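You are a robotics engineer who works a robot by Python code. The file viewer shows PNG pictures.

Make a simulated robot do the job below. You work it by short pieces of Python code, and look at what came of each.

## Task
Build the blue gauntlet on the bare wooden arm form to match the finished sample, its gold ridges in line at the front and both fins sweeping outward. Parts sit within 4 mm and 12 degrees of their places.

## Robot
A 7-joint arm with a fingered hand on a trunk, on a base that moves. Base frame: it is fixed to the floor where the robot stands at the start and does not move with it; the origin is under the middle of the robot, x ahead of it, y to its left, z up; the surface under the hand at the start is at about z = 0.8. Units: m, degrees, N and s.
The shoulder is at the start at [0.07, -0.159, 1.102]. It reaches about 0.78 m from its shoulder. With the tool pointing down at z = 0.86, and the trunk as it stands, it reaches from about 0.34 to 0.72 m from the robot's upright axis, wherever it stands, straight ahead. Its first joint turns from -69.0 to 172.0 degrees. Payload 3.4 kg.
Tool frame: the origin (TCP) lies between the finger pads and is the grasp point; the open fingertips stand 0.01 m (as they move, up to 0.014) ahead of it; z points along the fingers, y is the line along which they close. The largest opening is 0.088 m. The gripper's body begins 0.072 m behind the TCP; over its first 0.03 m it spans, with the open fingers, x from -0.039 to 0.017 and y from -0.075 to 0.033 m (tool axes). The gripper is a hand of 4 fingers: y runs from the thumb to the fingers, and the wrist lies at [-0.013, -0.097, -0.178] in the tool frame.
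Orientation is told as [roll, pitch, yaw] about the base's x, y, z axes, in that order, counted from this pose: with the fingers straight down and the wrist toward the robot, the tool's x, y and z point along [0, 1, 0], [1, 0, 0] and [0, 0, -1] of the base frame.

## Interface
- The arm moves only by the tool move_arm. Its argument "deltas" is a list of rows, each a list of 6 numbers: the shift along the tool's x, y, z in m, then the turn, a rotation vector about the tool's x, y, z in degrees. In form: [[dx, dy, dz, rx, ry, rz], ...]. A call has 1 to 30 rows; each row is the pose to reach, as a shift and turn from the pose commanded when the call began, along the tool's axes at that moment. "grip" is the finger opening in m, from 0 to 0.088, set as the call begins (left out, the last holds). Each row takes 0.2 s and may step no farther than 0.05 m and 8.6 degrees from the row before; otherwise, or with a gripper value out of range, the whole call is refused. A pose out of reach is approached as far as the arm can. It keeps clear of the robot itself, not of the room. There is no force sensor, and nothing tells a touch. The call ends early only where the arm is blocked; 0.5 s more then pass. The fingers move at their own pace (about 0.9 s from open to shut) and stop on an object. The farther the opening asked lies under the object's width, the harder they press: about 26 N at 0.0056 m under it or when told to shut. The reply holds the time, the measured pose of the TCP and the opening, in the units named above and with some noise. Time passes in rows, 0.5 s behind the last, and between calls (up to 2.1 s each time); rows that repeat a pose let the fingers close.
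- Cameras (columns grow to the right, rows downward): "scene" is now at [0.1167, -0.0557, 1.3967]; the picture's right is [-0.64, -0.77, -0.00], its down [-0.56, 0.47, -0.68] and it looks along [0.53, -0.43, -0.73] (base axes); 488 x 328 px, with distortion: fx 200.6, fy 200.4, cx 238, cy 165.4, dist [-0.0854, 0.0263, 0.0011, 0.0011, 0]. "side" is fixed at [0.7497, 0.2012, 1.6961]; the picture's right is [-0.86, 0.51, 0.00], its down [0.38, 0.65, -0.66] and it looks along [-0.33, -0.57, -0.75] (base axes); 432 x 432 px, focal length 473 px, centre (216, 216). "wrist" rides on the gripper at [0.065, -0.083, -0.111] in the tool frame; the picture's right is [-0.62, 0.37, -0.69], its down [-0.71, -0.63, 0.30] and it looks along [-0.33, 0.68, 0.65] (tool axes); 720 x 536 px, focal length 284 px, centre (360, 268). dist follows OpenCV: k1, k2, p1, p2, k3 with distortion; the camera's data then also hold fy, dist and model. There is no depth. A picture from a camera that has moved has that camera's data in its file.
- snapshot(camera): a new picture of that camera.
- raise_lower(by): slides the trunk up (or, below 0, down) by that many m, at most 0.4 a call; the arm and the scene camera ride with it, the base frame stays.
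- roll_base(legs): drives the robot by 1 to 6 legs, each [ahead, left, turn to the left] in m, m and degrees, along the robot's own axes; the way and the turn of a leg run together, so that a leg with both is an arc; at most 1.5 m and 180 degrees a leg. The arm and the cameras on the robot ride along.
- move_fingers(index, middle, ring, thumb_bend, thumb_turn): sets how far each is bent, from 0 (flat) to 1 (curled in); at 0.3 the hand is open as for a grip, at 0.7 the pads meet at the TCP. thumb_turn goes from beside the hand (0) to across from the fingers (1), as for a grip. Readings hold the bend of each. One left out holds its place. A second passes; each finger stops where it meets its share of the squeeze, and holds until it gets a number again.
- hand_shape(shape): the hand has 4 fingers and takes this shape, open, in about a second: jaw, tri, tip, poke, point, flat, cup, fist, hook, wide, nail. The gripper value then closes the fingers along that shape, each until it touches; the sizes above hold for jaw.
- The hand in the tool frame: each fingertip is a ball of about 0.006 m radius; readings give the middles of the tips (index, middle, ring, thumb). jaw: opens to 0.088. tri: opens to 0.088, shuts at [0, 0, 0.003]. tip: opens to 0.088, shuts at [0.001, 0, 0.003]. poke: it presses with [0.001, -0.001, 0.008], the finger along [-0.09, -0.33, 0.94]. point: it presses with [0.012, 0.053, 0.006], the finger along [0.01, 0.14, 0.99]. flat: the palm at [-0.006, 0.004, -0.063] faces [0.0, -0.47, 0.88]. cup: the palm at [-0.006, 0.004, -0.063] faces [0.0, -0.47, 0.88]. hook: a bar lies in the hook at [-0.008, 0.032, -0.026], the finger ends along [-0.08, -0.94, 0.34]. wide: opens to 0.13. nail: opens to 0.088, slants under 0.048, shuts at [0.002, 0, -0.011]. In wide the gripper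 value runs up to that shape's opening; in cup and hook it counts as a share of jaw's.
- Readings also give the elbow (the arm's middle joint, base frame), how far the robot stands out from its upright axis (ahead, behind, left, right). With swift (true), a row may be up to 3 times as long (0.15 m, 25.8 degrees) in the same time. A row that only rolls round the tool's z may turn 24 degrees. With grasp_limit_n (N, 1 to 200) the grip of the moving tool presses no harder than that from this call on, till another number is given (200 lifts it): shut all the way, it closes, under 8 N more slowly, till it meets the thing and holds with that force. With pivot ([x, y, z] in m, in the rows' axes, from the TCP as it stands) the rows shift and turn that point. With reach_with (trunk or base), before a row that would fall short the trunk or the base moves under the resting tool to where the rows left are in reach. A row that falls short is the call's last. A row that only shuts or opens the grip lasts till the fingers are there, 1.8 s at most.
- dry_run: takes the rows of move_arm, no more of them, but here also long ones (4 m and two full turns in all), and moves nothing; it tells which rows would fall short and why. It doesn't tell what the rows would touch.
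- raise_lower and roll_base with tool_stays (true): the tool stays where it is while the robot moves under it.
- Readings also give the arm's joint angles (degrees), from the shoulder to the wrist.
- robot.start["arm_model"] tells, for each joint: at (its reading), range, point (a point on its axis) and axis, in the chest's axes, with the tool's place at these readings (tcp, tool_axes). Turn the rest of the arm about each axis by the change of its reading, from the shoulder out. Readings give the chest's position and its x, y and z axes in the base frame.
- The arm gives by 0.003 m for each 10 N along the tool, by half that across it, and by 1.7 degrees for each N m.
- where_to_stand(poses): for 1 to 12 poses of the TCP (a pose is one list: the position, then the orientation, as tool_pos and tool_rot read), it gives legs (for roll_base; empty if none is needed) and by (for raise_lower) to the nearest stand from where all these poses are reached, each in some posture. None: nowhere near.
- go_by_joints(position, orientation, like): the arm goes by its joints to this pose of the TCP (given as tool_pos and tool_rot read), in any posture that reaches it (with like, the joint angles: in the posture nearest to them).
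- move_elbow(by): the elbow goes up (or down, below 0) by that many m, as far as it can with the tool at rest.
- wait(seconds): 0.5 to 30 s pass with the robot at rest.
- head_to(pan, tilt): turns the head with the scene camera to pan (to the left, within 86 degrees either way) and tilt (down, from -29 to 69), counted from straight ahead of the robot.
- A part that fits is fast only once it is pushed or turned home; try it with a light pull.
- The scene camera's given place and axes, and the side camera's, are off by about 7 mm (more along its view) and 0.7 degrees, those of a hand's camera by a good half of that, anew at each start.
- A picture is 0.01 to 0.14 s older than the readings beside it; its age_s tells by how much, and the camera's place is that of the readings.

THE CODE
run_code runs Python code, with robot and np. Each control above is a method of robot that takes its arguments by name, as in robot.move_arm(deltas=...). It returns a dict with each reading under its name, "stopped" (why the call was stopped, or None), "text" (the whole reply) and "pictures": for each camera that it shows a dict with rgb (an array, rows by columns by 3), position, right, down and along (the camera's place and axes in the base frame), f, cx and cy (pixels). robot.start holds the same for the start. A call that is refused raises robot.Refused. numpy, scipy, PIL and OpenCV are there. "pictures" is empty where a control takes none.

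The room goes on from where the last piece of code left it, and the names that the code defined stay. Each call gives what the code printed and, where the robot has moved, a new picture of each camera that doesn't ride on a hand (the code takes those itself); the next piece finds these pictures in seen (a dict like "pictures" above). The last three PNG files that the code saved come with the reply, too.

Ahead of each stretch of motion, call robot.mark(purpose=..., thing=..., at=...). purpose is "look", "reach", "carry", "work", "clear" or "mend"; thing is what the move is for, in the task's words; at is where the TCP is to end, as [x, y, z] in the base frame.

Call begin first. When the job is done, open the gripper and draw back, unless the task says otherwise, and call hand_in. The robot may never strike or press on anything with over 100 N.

Request:
begin()

```text
The code runs in /workdir/runs/start0.
clock: 0.0
tool_pos: [0.5476, -0.0489, 1.1885]
tool_rot: [0.1, 0.0, 0.0]
opening: 0.0878
shape: jaw
bend: [0.3, 0.3, 0.3, 0.3, 0.97]
fingertips: [[0.0049, 0.0487, 0.0023], [-0.0091, 0.05, 0.0026], [-0.0228, 0.0503, 0.0001], [-0.0012, -0.0494, 0.001]]
joint angles: [139.5, 26.7, 68.0, 80.6, 104.0, 76.1, -130.0]
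elbow: [0.2504, -0.2621, 1.2968]
trunk travel left (down, up): [-0.725, 0.115]
robot x, y, heading: [0.0004, -0.0007, 0.1]
stands out: [0.611, 0.225, 0.221, 0.337]
chest position: [0.0016, -0.0, 1.1028]
chest axes: [[1.0, 0.0, -0.0007], [0.0, 1.0, 0.0009], [0.0007, -0.0009, 1.0]]
head pan, tilt: [-39.6, 46.9]
at 0 s; pictures: scene, side
```

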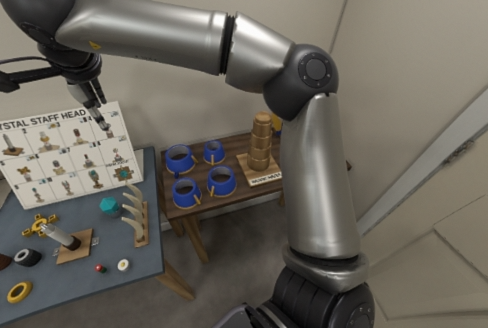

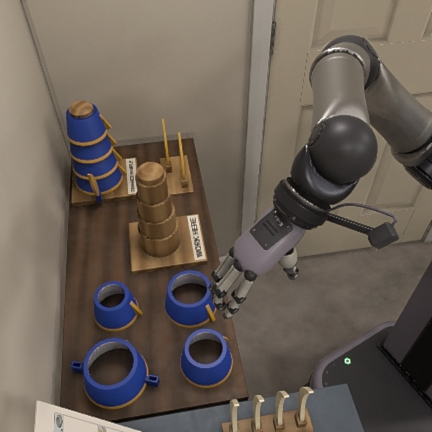

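```python
from PIL import Image
import cv2
print(robot.start.keys())
for k,v in robot.start['pictures'].items():
    print(k,{a:b for a,b in v.items() if a!='rgb'})
print(robot.start['arm_model'])
def save(rgb,name,s=1,box=None):
    im=Image.fromarray(np.asarray(rgb).astype(np.uint8))
    if box: im=im.crop(box)
    im=im.resize((int(im.width*s),int(im.height*s)),Image.LANCZOS)
    im.save(name)
P0=robot.start['pictures']
save(P0['side']['rgb'],'side0.png',3)
save(P0['scene']['rgb'],'scene0.png',3)
w=robot.snapshot(camera='wrist')
print(w.keys())
W0=w['pictures']['wrist']
print({a:b for a,b in W0.items() if a!='rgb'})
save(W0['rgb'],'wrist0.png',2)
```

```text
dict_keys(['stopped', 'text', 'clock', 'tool_pos', 'tool_rot', 'opening', 'shape', 'bend', 'fingertips', 'joint angles', 'elbow', 'trunk travel left (down, up)', 'robot x, y, heading', 'stands out', 'chest position', 'chest axes', 'head pan, tilt', 'pictures', 'arm_model'])
scene {'position': array([ 0.1167, -0.0557,  1.3967]), 'right': array([-6.370e-01, -7.709e-01, -3.000e-04]), 'down': array([-0.5634,  0.4658, -0.6823]), 'along': array([ 0.5262, -0.4345, -0.731 ]), 'f': 200.6, 'cx': 238.0, 'cy': 165.4, 'fy': 200.4, 'dist': array([-0.0854,  0.0263,  0.0011,  0.0011,  0.    ]), 'model': 'radial', 'age_s': 0.078}
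wrist {'position': array([0.4646, 0.0172, 1.2999]), 'right': array([ 0.3682, -0.6203,  0.6925]), 'down': array([-0.6302, -0.7142, -0.3048]), 'along': array([ 0.6837, -0.3242, -0.6539]), 'f': 284.3, 'cx': 360.0, 'cy': 268.0, 'age_s': 0.066}
side {'position': array([0.7497, 0.2012, 1.6961]), 'right': array([-0.8624,  0.5063,  0.    ]), 'down': array([ 0.3818,  0.6504, -0.6567]), 'along': array([-0.3325, -0.5663, -0.7542]), 'f': 473.4, 'cx': 216.0, 'cy': 216.0, 'age_s': 0.064}
{'at': [139.49, 26.69, 68.04, 80.58, 104.04, 76.13, -129.98], 'range': [[-66.0, 170.0], [-23.0, 147.0], [-147.0, 147.0], [2.0, 144.0], [-164.0, 164.0], [-115.0, 115.0], [-172.0, 172.0]], 'point': [[0.0693, -0.0911, 0.0004], [0.0693, -0.1578, 0.0005], [0.1179, -0.1954, 0.0575], [0.2473, -0.2595, 0.1928], [0.3212, -0.2065, 0.2288], [0.4488, -0.0586, 0.2653], [0.482, -0.0586, 0.2214]], 'axis': [[0.0, -1.0, 0.0009], [0.7607, -0.0006, -0.6491], [0.5799, -0.4486, 0.6801], [-0.5965, 0.3348, 0.7294], [0.6423, 0.7441, 0.1838], [-0.6116, 0.6421, -0.4623], [0.6024, -0.0008, -0.7982]], 'slides': [False, False, False, False, False, False, False], 'tcp': [0.5458, -0.0462, 0.0876], 'tool_axes': [[0.0001, 1.0, -0.001], [1.0, -0.0001, 0.0008], [0.0008, -0.001, -1.0]]}
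dict_keys(['stopped', 'text', 'taken', 'pictures'])
{'position': array([0.4646, 0.0172, 1.2999]), 'right': array([ 0.3682, -0.6203,  0.6925]), 'down': array([-0.6302, -0.7142, -0.3048]), 'along': array([ 0.6837, -0.3242, -0.6539]), 'f': 284.3, 'cx': 360.0, 'cy': 268.0, 'age_s': 0.066}
at 0 s; pictures: side0.png, scene0.png, wrist0.png
```

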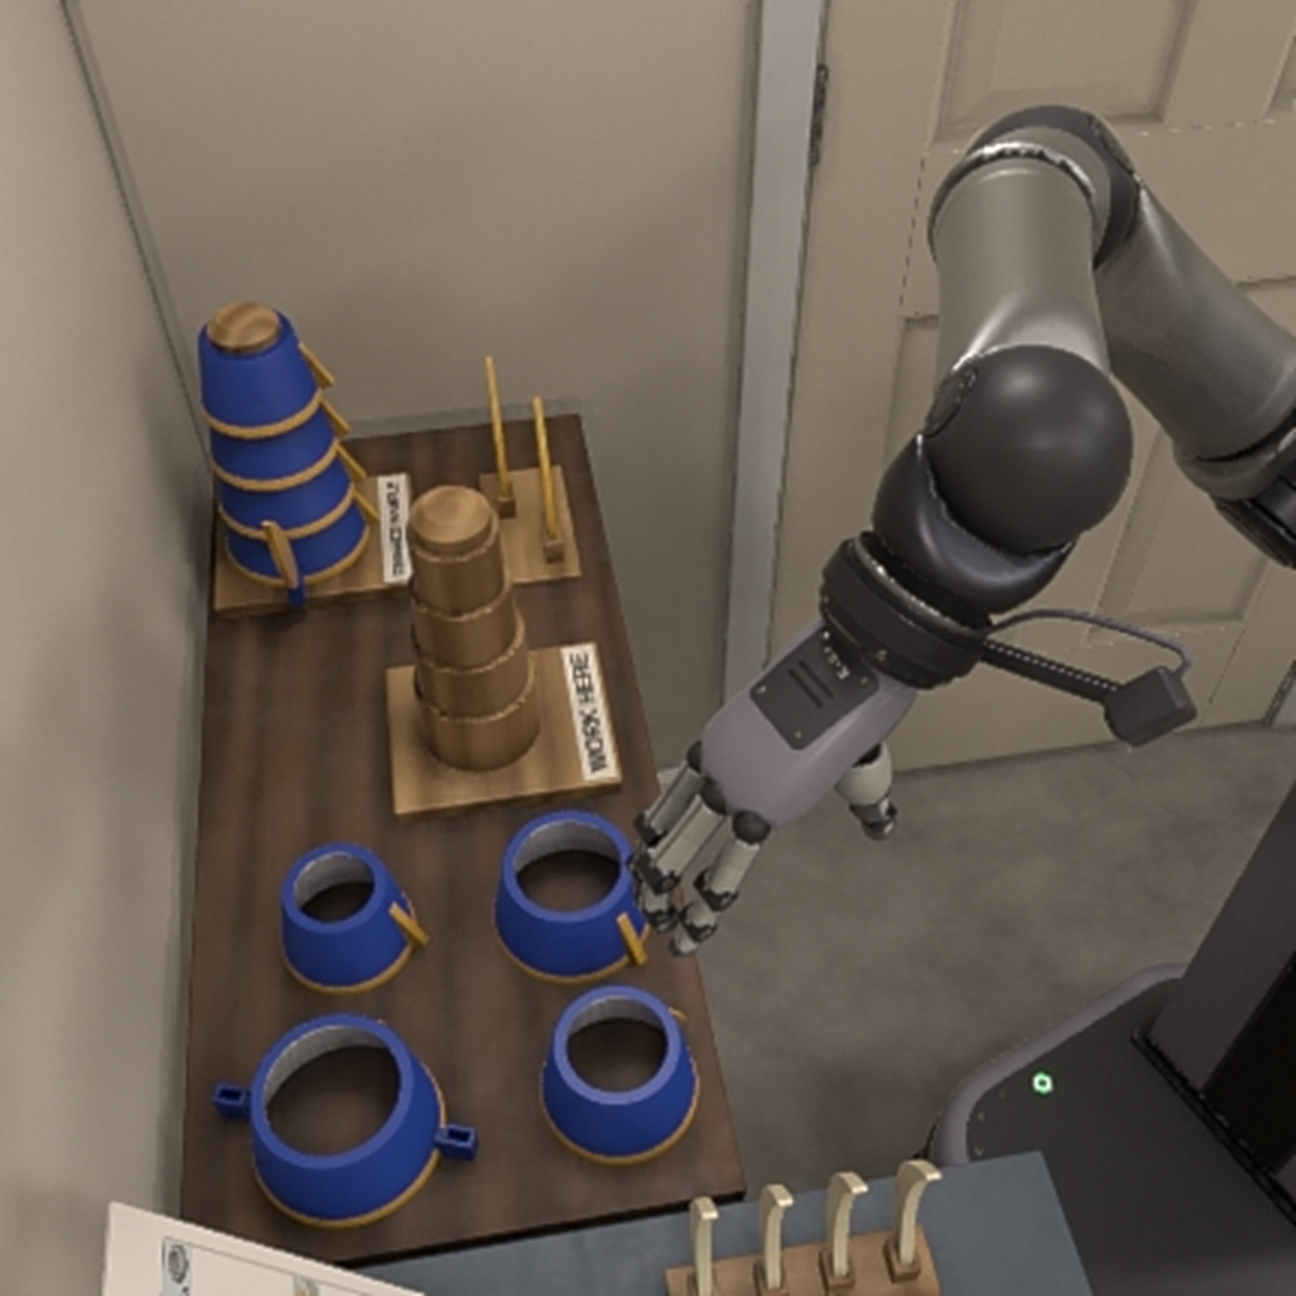

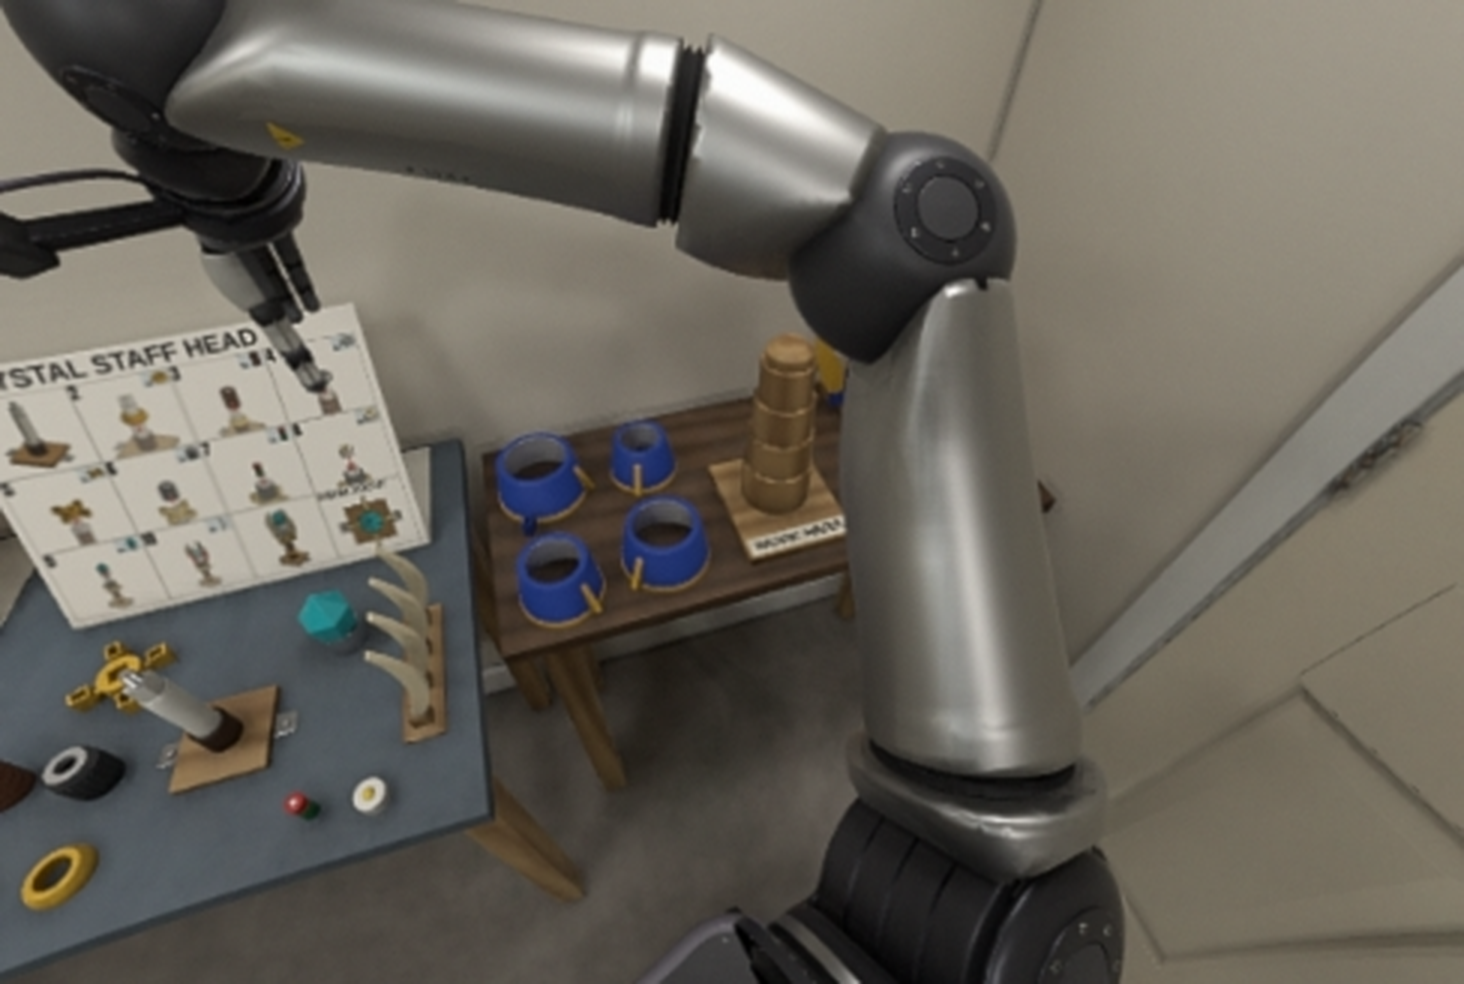

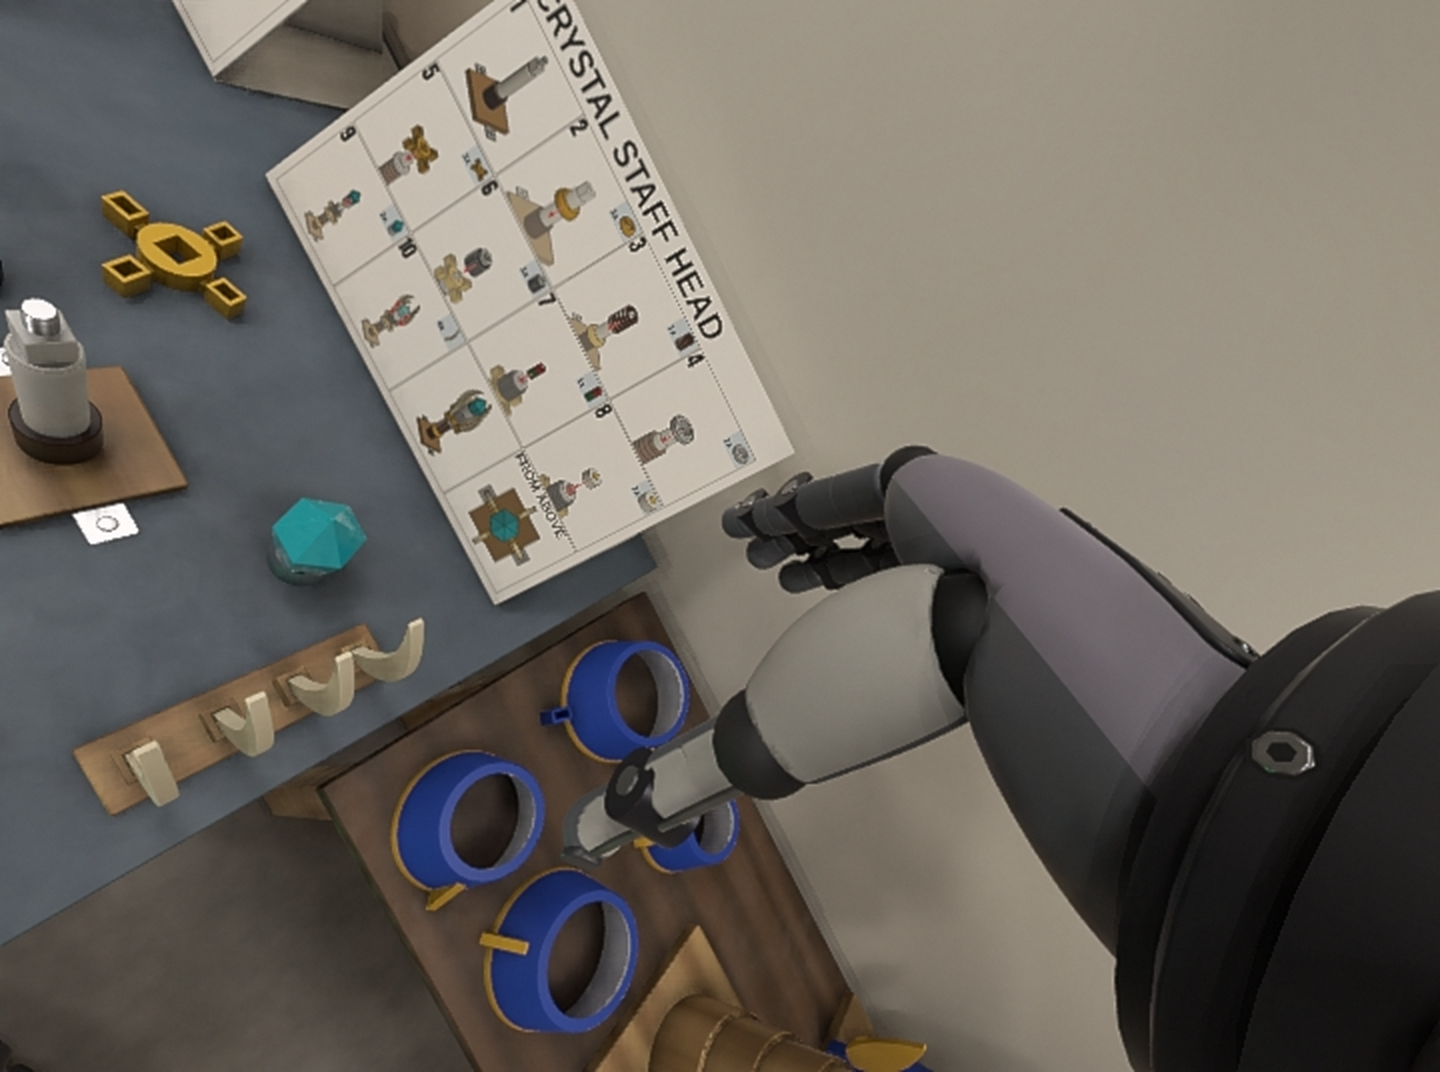

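```python
def snap(cam,n=1):
    ps=[robot.snapshot(camera=cam)['pictures'][cam] for _ in range(n)]
    p=dict(ps[0]); p['rgb']=np.mean([q['rgb'].astype(float) for q in ps],0)
    for k in ['position','right','down','along']:
        p[k]=np.mean([q[k] for q in ps],0)
    return p
def Kof(c):
    return np.array([[c['f'],0,c['cx']],[0,c.get('fy',c['f']),c['cy']],[0,0,1.]])
def Rof(c):
    R=np.array([c['right'],c['down'],c['along']],float)
    U,_,Vt=np.linalg.svd(R); return U@Vt
def proj(c,X):
    X=np.atleast_2d(np.asarray(X,float)); Y=(X-c['position'])@Rof(c).T
    x=Y[:,0]/Y[:,2]; y=Y[:,1]/Y[:,2]
    if 'dist' in c:
        k1,k2,p1,p2,k3=c['dist']; r2=x*x+y*y; s=1+k1*r2+k2*r2*r2+k3*r2**3
        x,y=x*s+2*p1*x*y+p2*(r2+2*x*x), y*s+p1*(r2+2*y*y)+2*p2*x*y
    return np.stack([c['f']*x+c['cx'],c.get('fy',c['f'])*y+c['cy']],1)
def ray(c,uv):
    if 'dist' in c:
        x,y=cv2.undistortPointsIter(np.array([[uv]],float),Kof(c),np.array(c['dist']),None,None,(3,50,1e-9))[0,0]
    else: x,y=(uv[0]-c['cx'])/c['f'],(uv[1]-c['cy'])/c['f']
    d=Rof(c).T@np.array([x,y,1.]); return d/np.linalg.norm(d)
def onz(c,uv,z):
    d=ray(c,uv); return c['position']+d*(z-c['position'][2])/d[2]
def tri(obs):
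    A=np.zeros((3,3)); b=np.zeros(3)
    for c,uv in obs:
        d=ray(c,uv); M=np.eye(3)-np.outer(d,d); A+=M; b+=M@c['position']
    X=np.linalg.solve(A,b)
    return X,[np.round(proj(c,X)[0]-uv,1) for c,uv in obs]
def zoom(c,name,box,s,grid=10,pts=None,lines=None,gamma=1.0):
    rgb=np.clip(255*(np.clip(c['rgb'],0,255)/255.)**gamma,0,255).astype(np.uint8)
    im=Image.fromarray(rgb).crop(box); im=im.resize((im.width*s,im.height*s),Image.BICUBIC)
    a=np.array(im).copy()
    # pixel coords: continuous, pixel i covers [i,i+1]
    if grid:
        for u in range((box[0]//grid+1)*grid,box[2],grid):
            x=(u-box[0])*s; cv2.line(a,(x,0),(x,8),(255,255,0),1); cv2.putText(a,str(u),(x-10,20),0,0.38,(255,255,0),1)
        for v in range((box[1]//grid+1)*grid,box[3],grid):
            y=(v-box[1])*s; cv2.line(a,(0,y),(8,y),(255,255,0),1); cv2.putText(a,str(v),(10,y+4),0,0.38,(255,255,0),1)
    if lines is not None:
        for L in lines:
            q=(proj(c,L)-np.array(box[:2]))*s
            cv2.polylines(a,[np.round(q*16).astype(np.int32)],False,(0,255,0),1,cv2.LINE_AA,4)
    if pts is not None:
        for q in (proj(c,pts)-np.array(box[:2]))*s:
            cv2.circle(a,(int(q[0]),int(q[1])),3,(255,0,0),-1)
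    Image.fromarray(a).save(name)
np.set_printoptions(precision=4,suppress=True,linewidth=150)
SD=snap('side',12); SC=snap('scene',12); WR=snap('wrist',6)
zoom(SD,'a.png',(55,85,215,215),8,gamma=0.8)
zoom(SD,'b.png',(55,265,255,425),7,gamma=0.8)
zoom(SC,'c.png',(150,100,300,225),9,gamma=0.8)
```

```text
at 0 s; pictures: a.png, b.png, c.png
```

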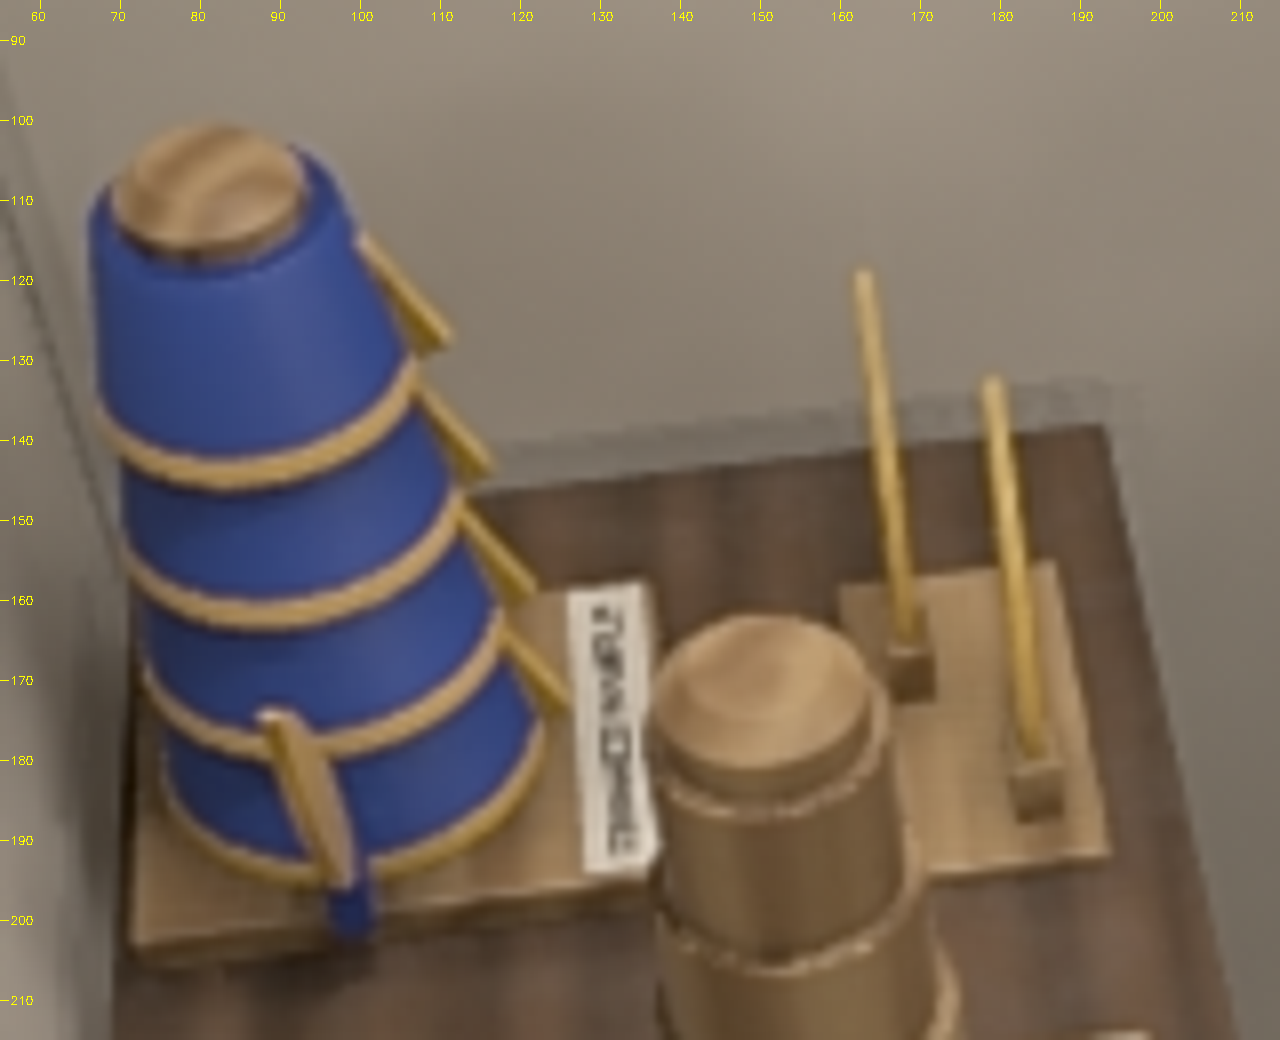

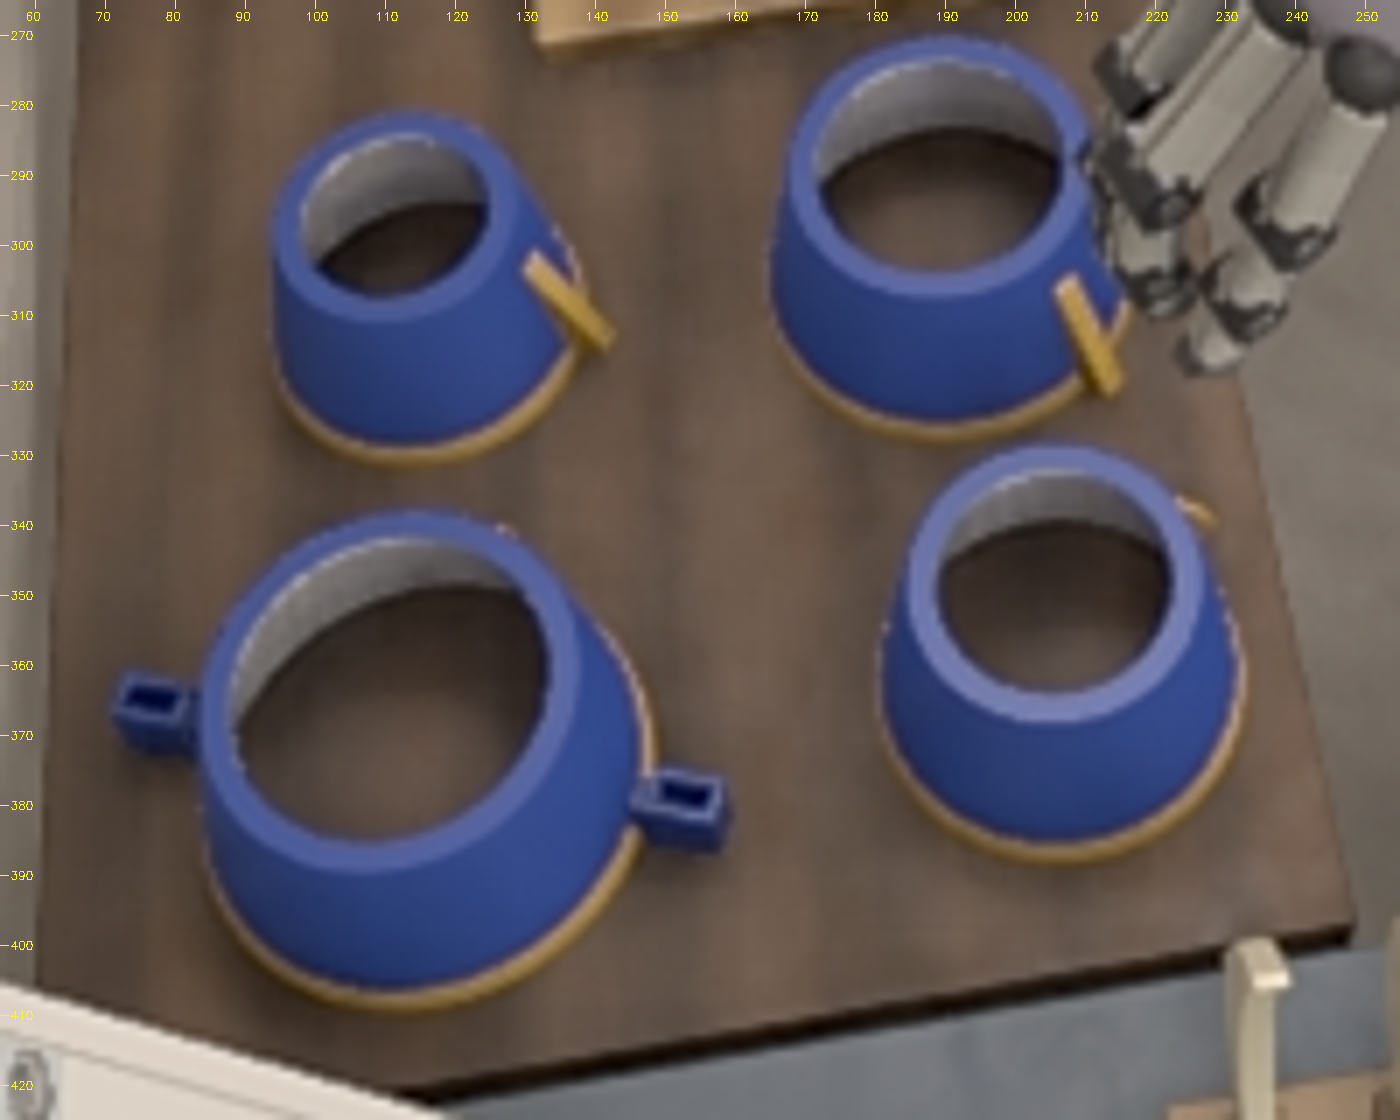

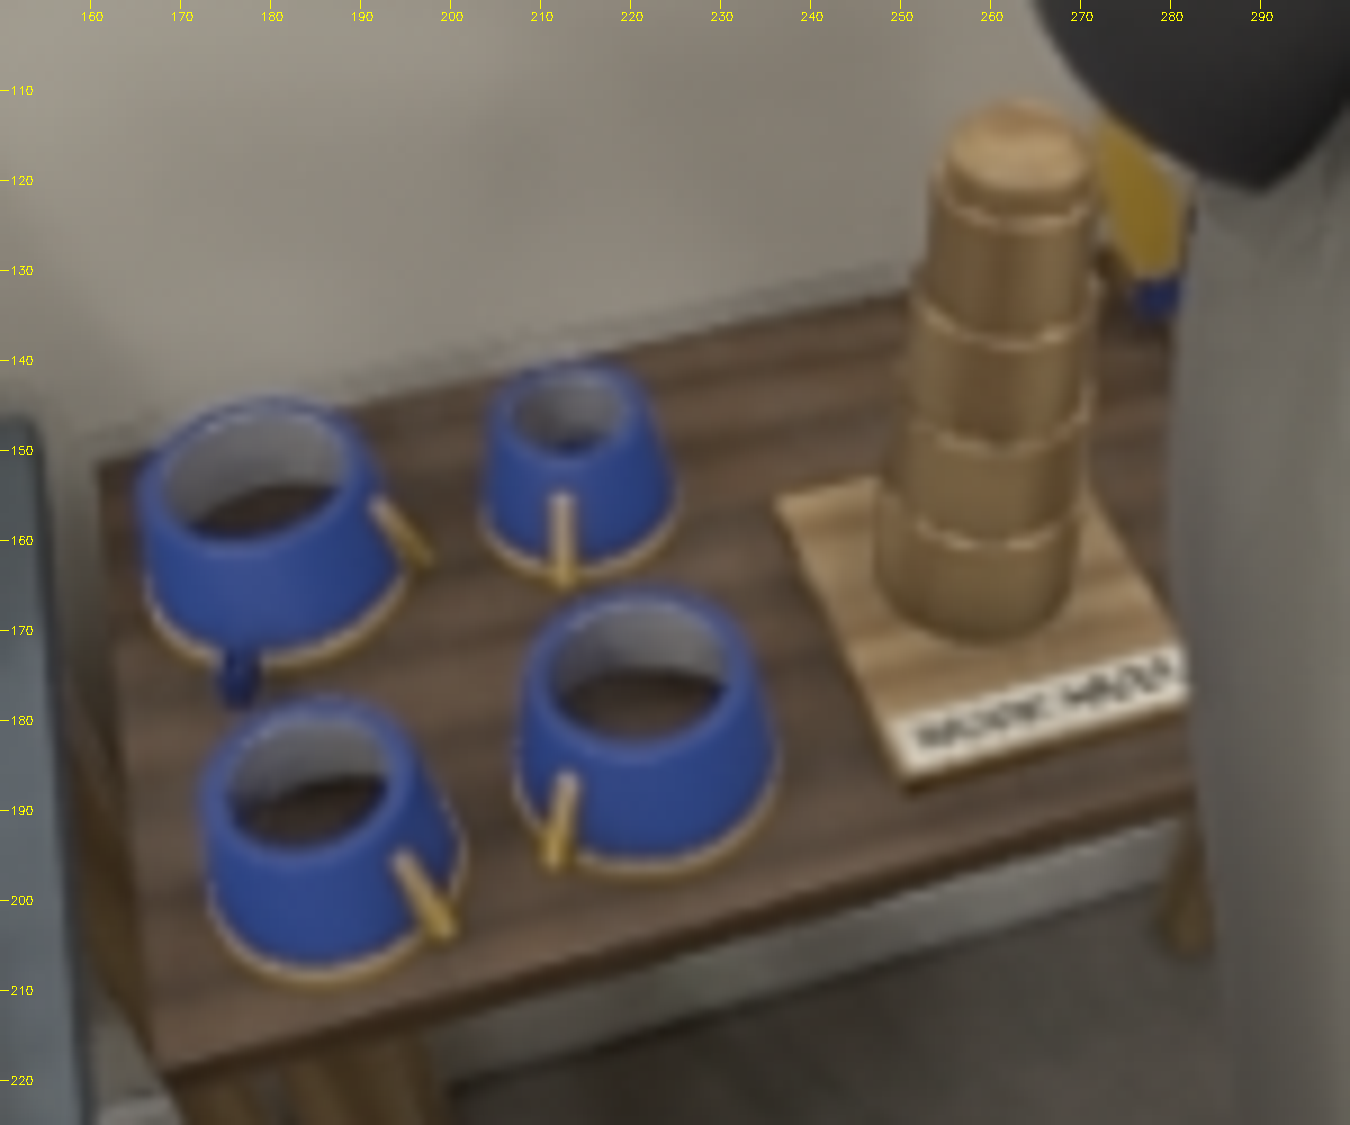

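```python
zoom(SD,'a.png',(115,150,225,280),10,gamma=0.8)
zoom(WR,'b.png',(150,290,480,536),4,grid=20,gamma=0.8)
def s_(x,y,box,s): return (box[0]+x/s,box[1]+y/s)
bb=(55,265);bc=(150,100)
print('table corner',tri([(SD,s_(1353,925,bb,7)),(SC,s_(165,1070,bc,9)),(WR,(318/2,790/2))]))
print('socket',tri([(SD,s_(685,792,bb,7)),(SC,s_(237,672,bc,9)),(WR,(558/2,714/2))]))
print('ridge tip ring2',tri([(SD,s_(1110,385,bb,7)),(SC,s_(555,862,bc,9)),(WR,(483/2,940/2))]))
print('ridge top ring2',tri([(SD,s_(1066,284,bb,7)),(SC,s_(567,778,bc,9)),(WR,(527/2,947/2))]))
print('form top',tri([(SD,s_(762,690,(55,85),8)),(SC,s_(1015,148,bc,9))]))
print('plate corner',tri([(SD,s_(538,45,bb,7)),(SC,s_(775,497,bc,9)),(WR,(698/2,927/2))]))
```

```text
table corner (array([ 0.5245, -0.0699,  0.7658]), [array([-3.3, -3.7]), array([-2.2,  2.6]), array([1.4, 0.2])])
socket (array([ 0.6708, -0.1864,  0.7871]), [array([-2. , -2.2]), array([-1.4,  1.5]), array([0.8, 1. ])])
ridge tip ring2 (array([ 0.5014, -0.2412,  0.7794]), [array([-2.1, -2.6]), array([-1.4,  1.7]), array([0.4, 0.5])])
ridge top ring2 (array([ 0.5075, -0.2566,  0.8197]), [array([-2.1, -1.9]), array([-1.3,  1.3]), array([-0.2,  1.7])])
form top (array([ 0.5062, -0.483 ,  1.0207]), [array([-0.3, -1. ]), array([-0.4,  0.5])])
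plate corner (array([ 0.602 , -0.4405,  0.7877]), [array([-1.1, -2.5]), array([-1. ,  1.6]), array([ 1.1, -0.3])])
at 0 s; pictures: a.png, b.png
```

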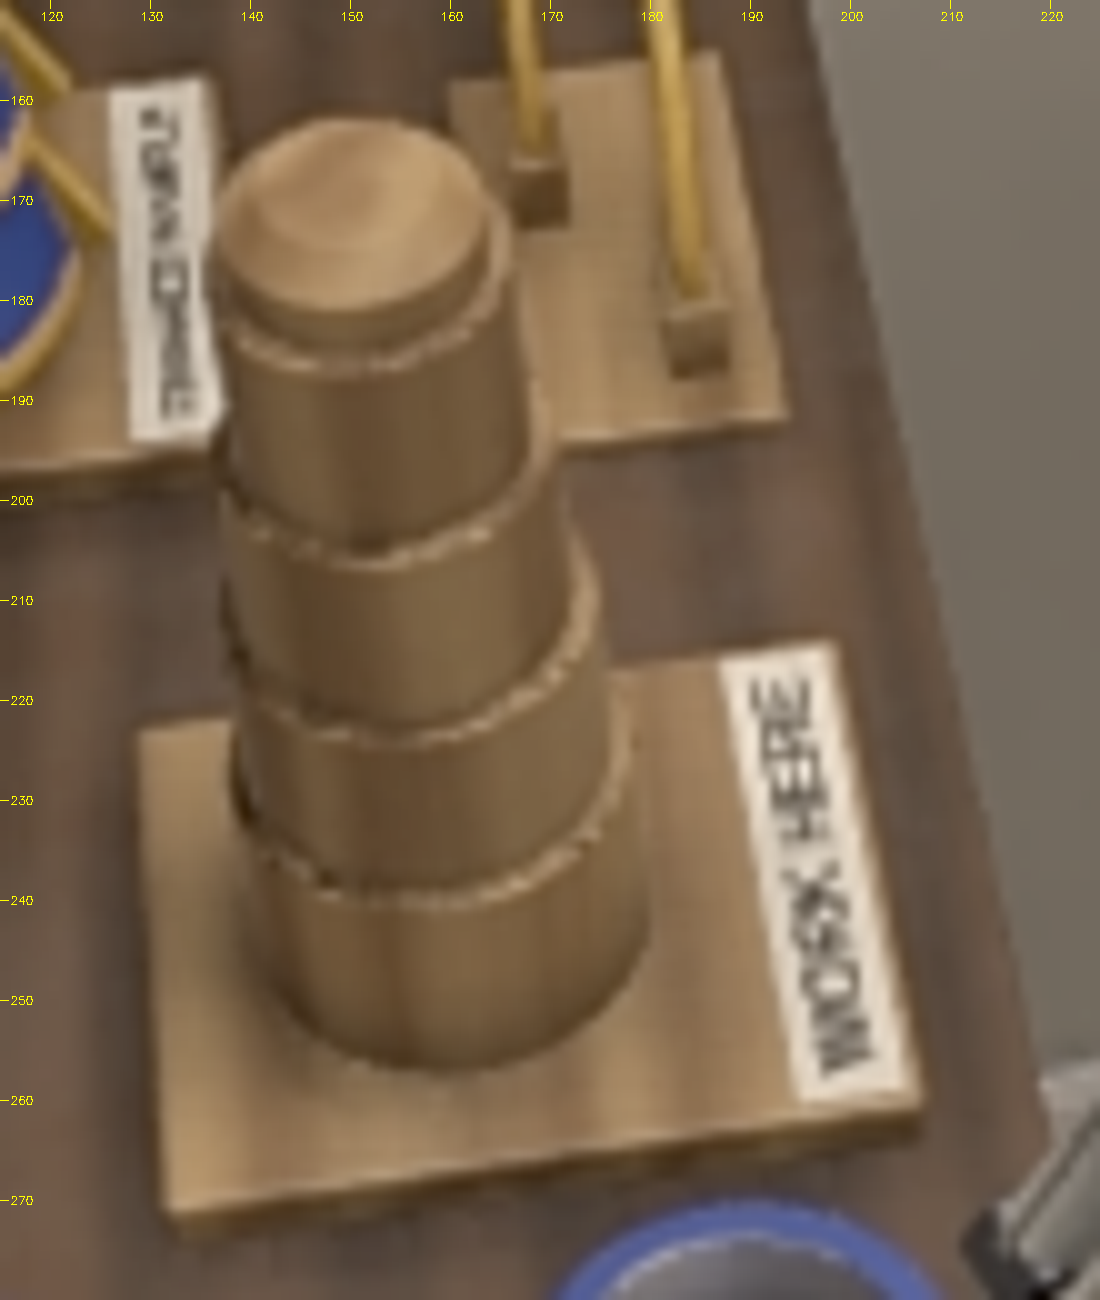

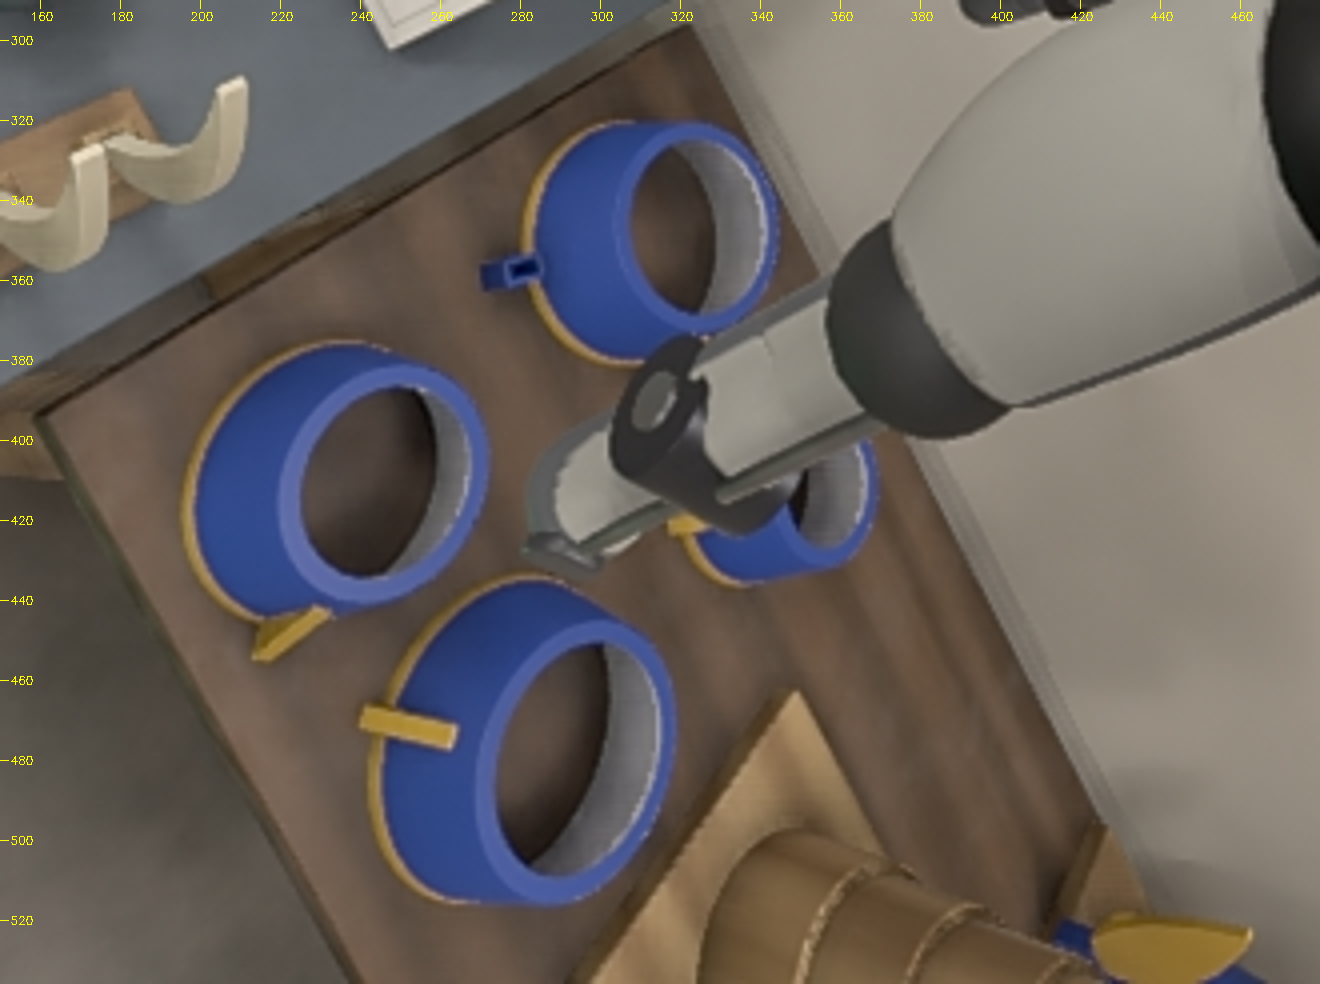

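```python
from scipy.optimize import least_squares
from scipy.spatial.transform import Rotation as Rot
from scipy.ndimage import map_coordinates, gaussian_filter
def ortho(c,z,x0,x1,y0,y1,res=0.0005):
    xs=np.arange(x1,x0,-res); ys=np.arange(y1,y0,-res)
    X,Y=np.meshgrid(xs,ys,indexing='ij')
    uv=proj(c,np.stack([X.ravel(),Y.ravel(),np.full(X.size,z)],1)).reshape(X.shape+(2,)).astype(np.float32)-0.5
    a=cv2.remap(np.clip(c['rgb'],0,255).astype(np.uint8),uv[...,0],uv[...,1],cv2.INTER_CUBIC)
    a=np.clip(255*(a/255.)**0.8,0,255).astype(np.uint8)
    for x in np.arange(np.ceil(x0/0.05)*0.05,x1,0.05):
        r=int((x1-x)/res); cv2.line(a,(0,r),(12,r),(255,255,0),1); cv2.putText(a,'%.2f'%x,(14,r+4),0,0.4,(255,255,0),1)
    for y in np.arange(np.ceil(y0/0.05)*0.05,y1,0.05):
        r=int((y1-y)/res); cv2.line(a,(r,0),(r,12),(255,255,0),1); cv2.putText(a,'%.2f'%y,(r-15,24),0,0.4,(255,255,0),1)
    return a
Image.fromarray(ortho(SD,0.766,0.2,0.95,-0.95,0.0,0.0007)).save('a.png')
Image.fromarray(np.hstack([ortho(c,0.828,0.45,0.85,-0.42,-0.05,0.0006) for c in (SD,WR,SC)])).save('b.png')
```

```text
at 0 s; pictures: a.png, b.png
```

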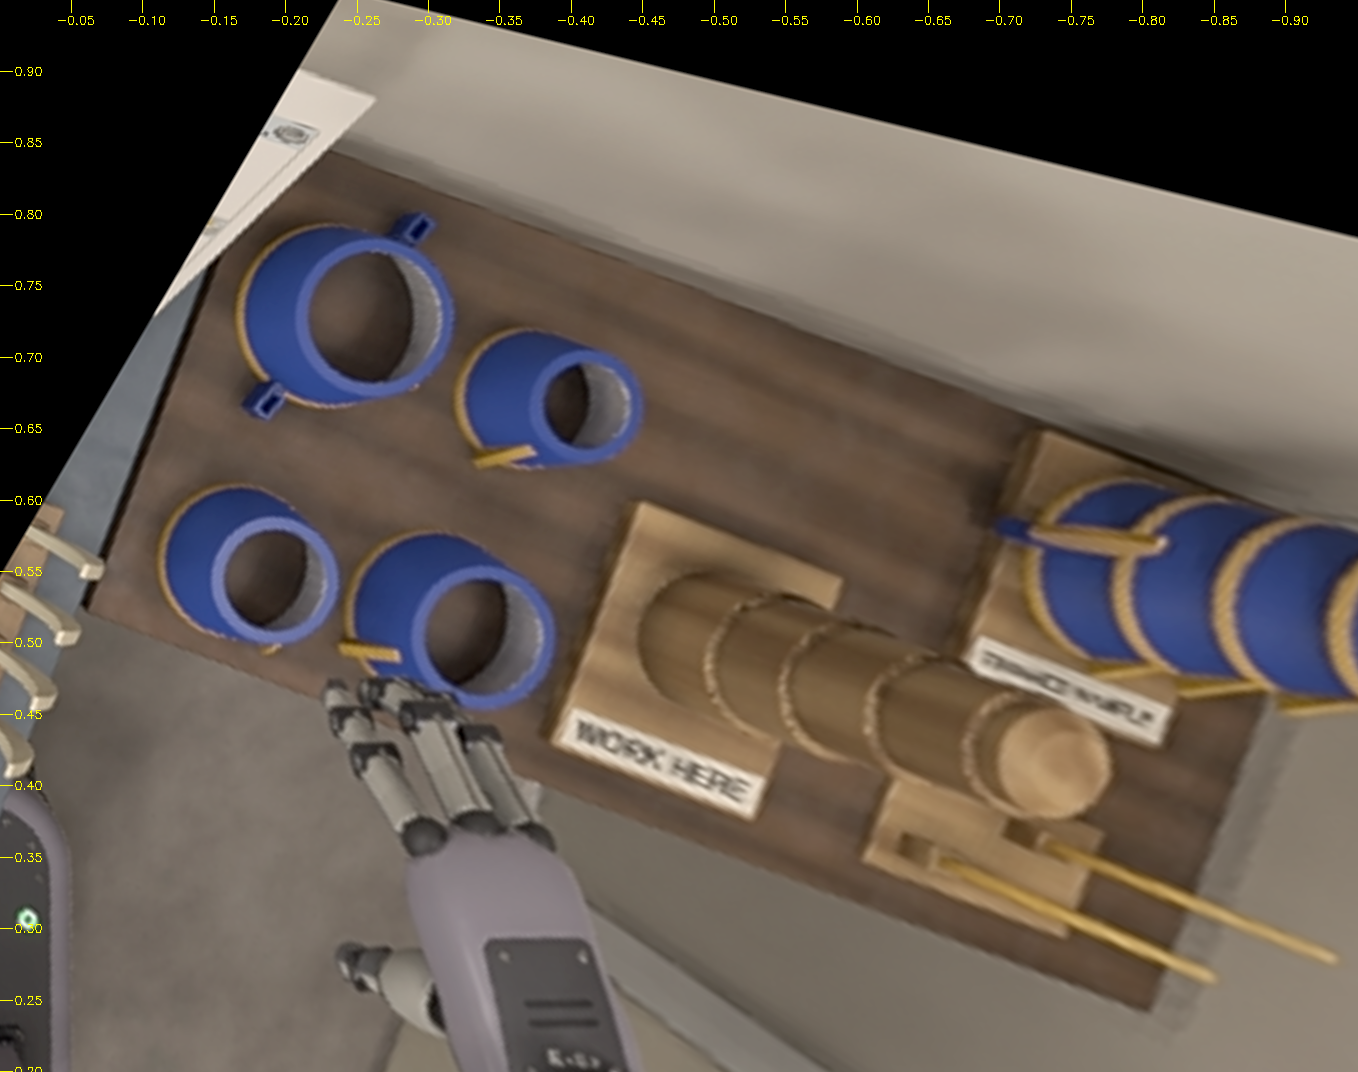

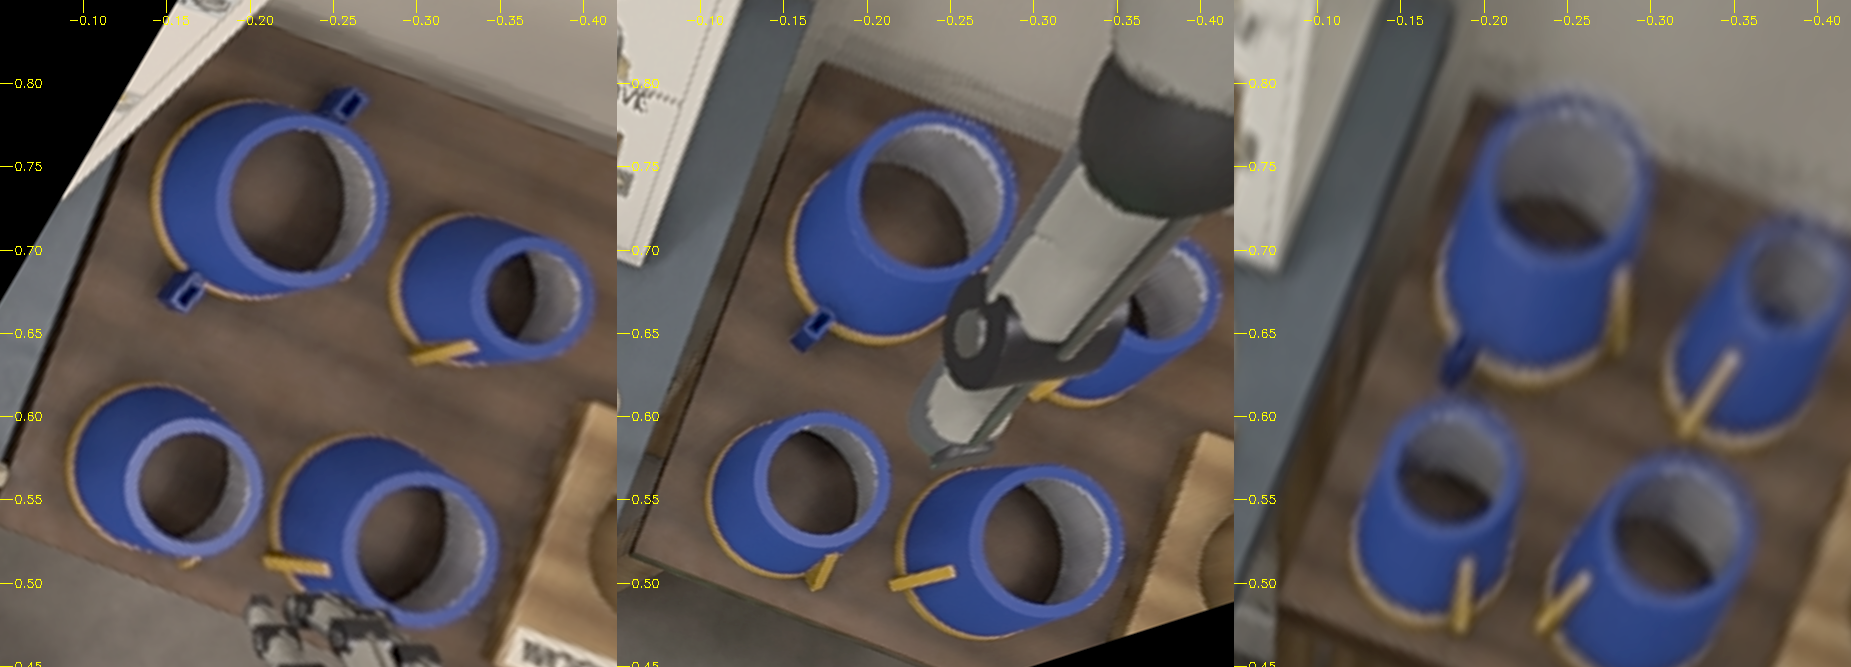

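```python
def corr(c,p):
    d=dict(c); R=Rof(c)@Rot.from_rotvec(np.radians(p[3:6])).as_matrix().T
    d['position']=c['position']+p[:3]; d['right'],d['down'],d['along']=R; return d
def feat(c,kind):
    r,g,b=[c['rgb'][...,i].astype(float) for i in range(3)]
    if kind=='blue': return b-r
    if kind=='gold': return (r+g)/2-b
    if kind=='lum': return (r+g+b)/3
    if kind=='red': return r
def circ(cx,cy,z,r,th): return np.stack([cx+r*np.cos(th),cy+r*np.sin(th),np.full(len(th),z)],1)
def edge_search(F,uv,n,sign,w=4,minmag=5):
    t=np.arange(-w,w+0.01,0.25); out=[]
    for p,q in zip(uv,n):
        P=p[None]+t[:,None]*q[None]-0.5
        if P.min()<1 or P[:,0].max()>F.shape[1]-2 or P[:,1].max()>F.shape[0]-2: out.append(np.nan); continue
        v=map_coordinates(F,[P[:,1],P[:,0]],order=1); g=np.gradient(gaussian_filter(v,2),0.25)*sign
        i=np.argmax(g)
        if i in(0,len(t)-1) or g[i]<minmag: out.append(np.nan); continue
        m=(np.abs(t-t[i])<=1.5); ww=np.clip(g[m]-0.5*g[i],0,None)
        out.append((t[m]*ww).sum()/ww.sum())
    return np.array(out)
# params: cams 18, ztop, hband(z of gold top), per ring: x,y,rin,rout,rb
rings0=[[0.731,-0.233,0.044,0.052,0.062],[0.524,-0.306,0.039,0.047,0.057],[0.559,-0.169,0.0335,0.0415,0.052],[0.67,-0.371,0.029,0.037,0.047]]
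cams0=[SD,SC,WR]
x=np.r_[np.zeros(18),0.828,0.772,np.ravel(rings0)]
def curves(x,ci):
    c=corr(cams0[ci],x[6*ci:6*ci+6]); out=[]
    for k in range(4):
        cx,cy,ri,ro,rb=x[20+5*k:25+5*k]
        a0=np.arctan2(cams0[ci]['position'][1]-rings0[k][1],cams0[ci]['position'][0]-rings0[k][0])
        for (r,z,th,sg) in [(ri,x[18],np.linspace(0,2*np.pi,48,endpoint=False),1),(ro,x[18],a0+np.pi+np.linspace(-1.1,1.1,18),-1),(rb,x[19],a0+np.linspace(-1.4,1.4,24),-1)]:
            uv=proj(c,circ(cx,cy,z,r,th)); u2=proj(c,circ(cx,cy,z,r,th+0.01)); u3=proj(c,circ(cx,cy,z,r+0.001,th))
            t=u2-uv; n=np.stack([t[:,1],-t[:,0]],1); n/=np.linalg.norm(n,axis=1)[:,None]; n*=np.sign(((u3-uv)*n).sum(1))[:,None]
            out.append((uv,n,sg))
    return out
# common points (side, scene, wrist)
bw=(150,290)
CP=[[s_(1353,925,bb,7),s_(165,1070,bc,9),s_(37,417,bw,4)],
    [s_(685,792,bb,7),None,s_(523,269,bw,4)],
    [s_(165,1212,(115,150),10),s_(775,497,bc,9),s_(797,689,bw,4)],
    [s_(762,690,(55,85),8),s_(1015,148,bc,9),None],
    [s_(925,1100,(115,150),10),s_(905,780,bc,9),None],
    [s_(272,715,(55,85),8),None,s_(1250,932,bw,4)],
    [s_(133,945,(55,85),8),None,s_(1103,825,bw,4)],
    [s_(1272,982,bb,7),None,None]][:-1]
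XP=np.array([tri([(cams0[i],p[i]) for i in range(3) if p[i] is not None])[0] for p in CP])
x=np.r_[x,XP.ravel()]
Fs=[feat(c,'blue') for c in cams0]
sig=np.r_[[.005]*3,[.5]*3,[.005]*3,[.5]*3,[.003]*3,[.3]*3]
for it in range(6):
    obs=[]
    for ci in range(3):
        o=[]
        for uv,n,sg in curves(x,ci):
            d=edge_search(Fs[ci],uv,n,sg,w=5 if it<2 else 2.5,minmag=8); o.append((uv+np.nan_to_num(d)[:,None]*n,n,~np.isnan(d)))
        obs.append(o)
    def res(x):
        r=[]
        for ci in range(3):
            for (uv,n,sg),(q,m,ok) in zip(curves(x,ci),obs[ci]):
                r.append((((uv-q)*m).sum(1))[ok]/0.6)
            c=corr(cams0[ci],x[6*ci:6*ci+6])
            for j,p in enumerate(CP):
                if p[ci] is not None: r.append((proj(c,x[40+3*j:43+3*j])[0]-p[ci])/0.5)
        r=np.concatenate(r); r=np.sign(r)*np.sqrt(2*np.log1p(r*r/2)) if it>0 else r
        return np.r_[r,x[:18]/sig]
    s=least_squares(res,x,x_scale=np.r_[sig,np.full(len(x)-18,0.003)]); x=s.x
print(s.cost,len(s.fun)); print(x[:18].reshape(3,6)); print(x[18:20]); print(x[20:40].reshape(4,5)); print(x[40:].reshape(-1,3))
X0=x.copy()
SDc,SCc,WRc=[corr(cams0[i],x[6*i:6*i+6]) for i in range(3)]
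th=np.linspace(0,2*np.pi,60)
L=[]
for k in range(4):
    cx,cy,ri,ro,rb=x[20+5*k:25+5*k]; L+=[circ(cx,cy,x[18],ri,th),circ(cx,cy,x[18],ro,th),circ(cx,cy,x[19],rb,th)]
zoom(SDc,'a.png',(55,265,255,425),6,lines=L); zoom(WRc,'b.png',(150,290,480,536),4,grid=20,lines=L)
```

```text
139.75714168059653 1073
[[ 0.0028 -0.005  -0.0051 -0.127  -0.3789 -0.1552]
 [-0.0024  0.0012  0.0119  0.5413  1.1449  0.3316]
 [-0.0001  0.0014 -0.0025 -0.0088 -0.0644  0.0943]]
[0.8187 0.7602]
[[ 0.737  -0.2404  0.0434  0.0525  0.0616]
 [ 0.527  -0.3108  0.0383  0.0472  0.0567]
 [ 0.5645 -0.1742  0.0333  0.0421  0.0517]
 [ 0.6785 -0.3797  0.0279  0.0373  0.0464]]
[[ 0.5276 -0.0701  0.7464]
 [ 0.6766 -0.1885  0.7784]
 [ 0.6081 -0.4505  0.7691]
 [ 0.5105 -0.4908  1.0105]
 [ 0.4385 -0.3873  0.768 ]
 [ 0.6065 -0.6467  0.9187]
 [ 0.6562 -0.7343  0.7643]]
at 0 s; pictures: a.png, b.png
```

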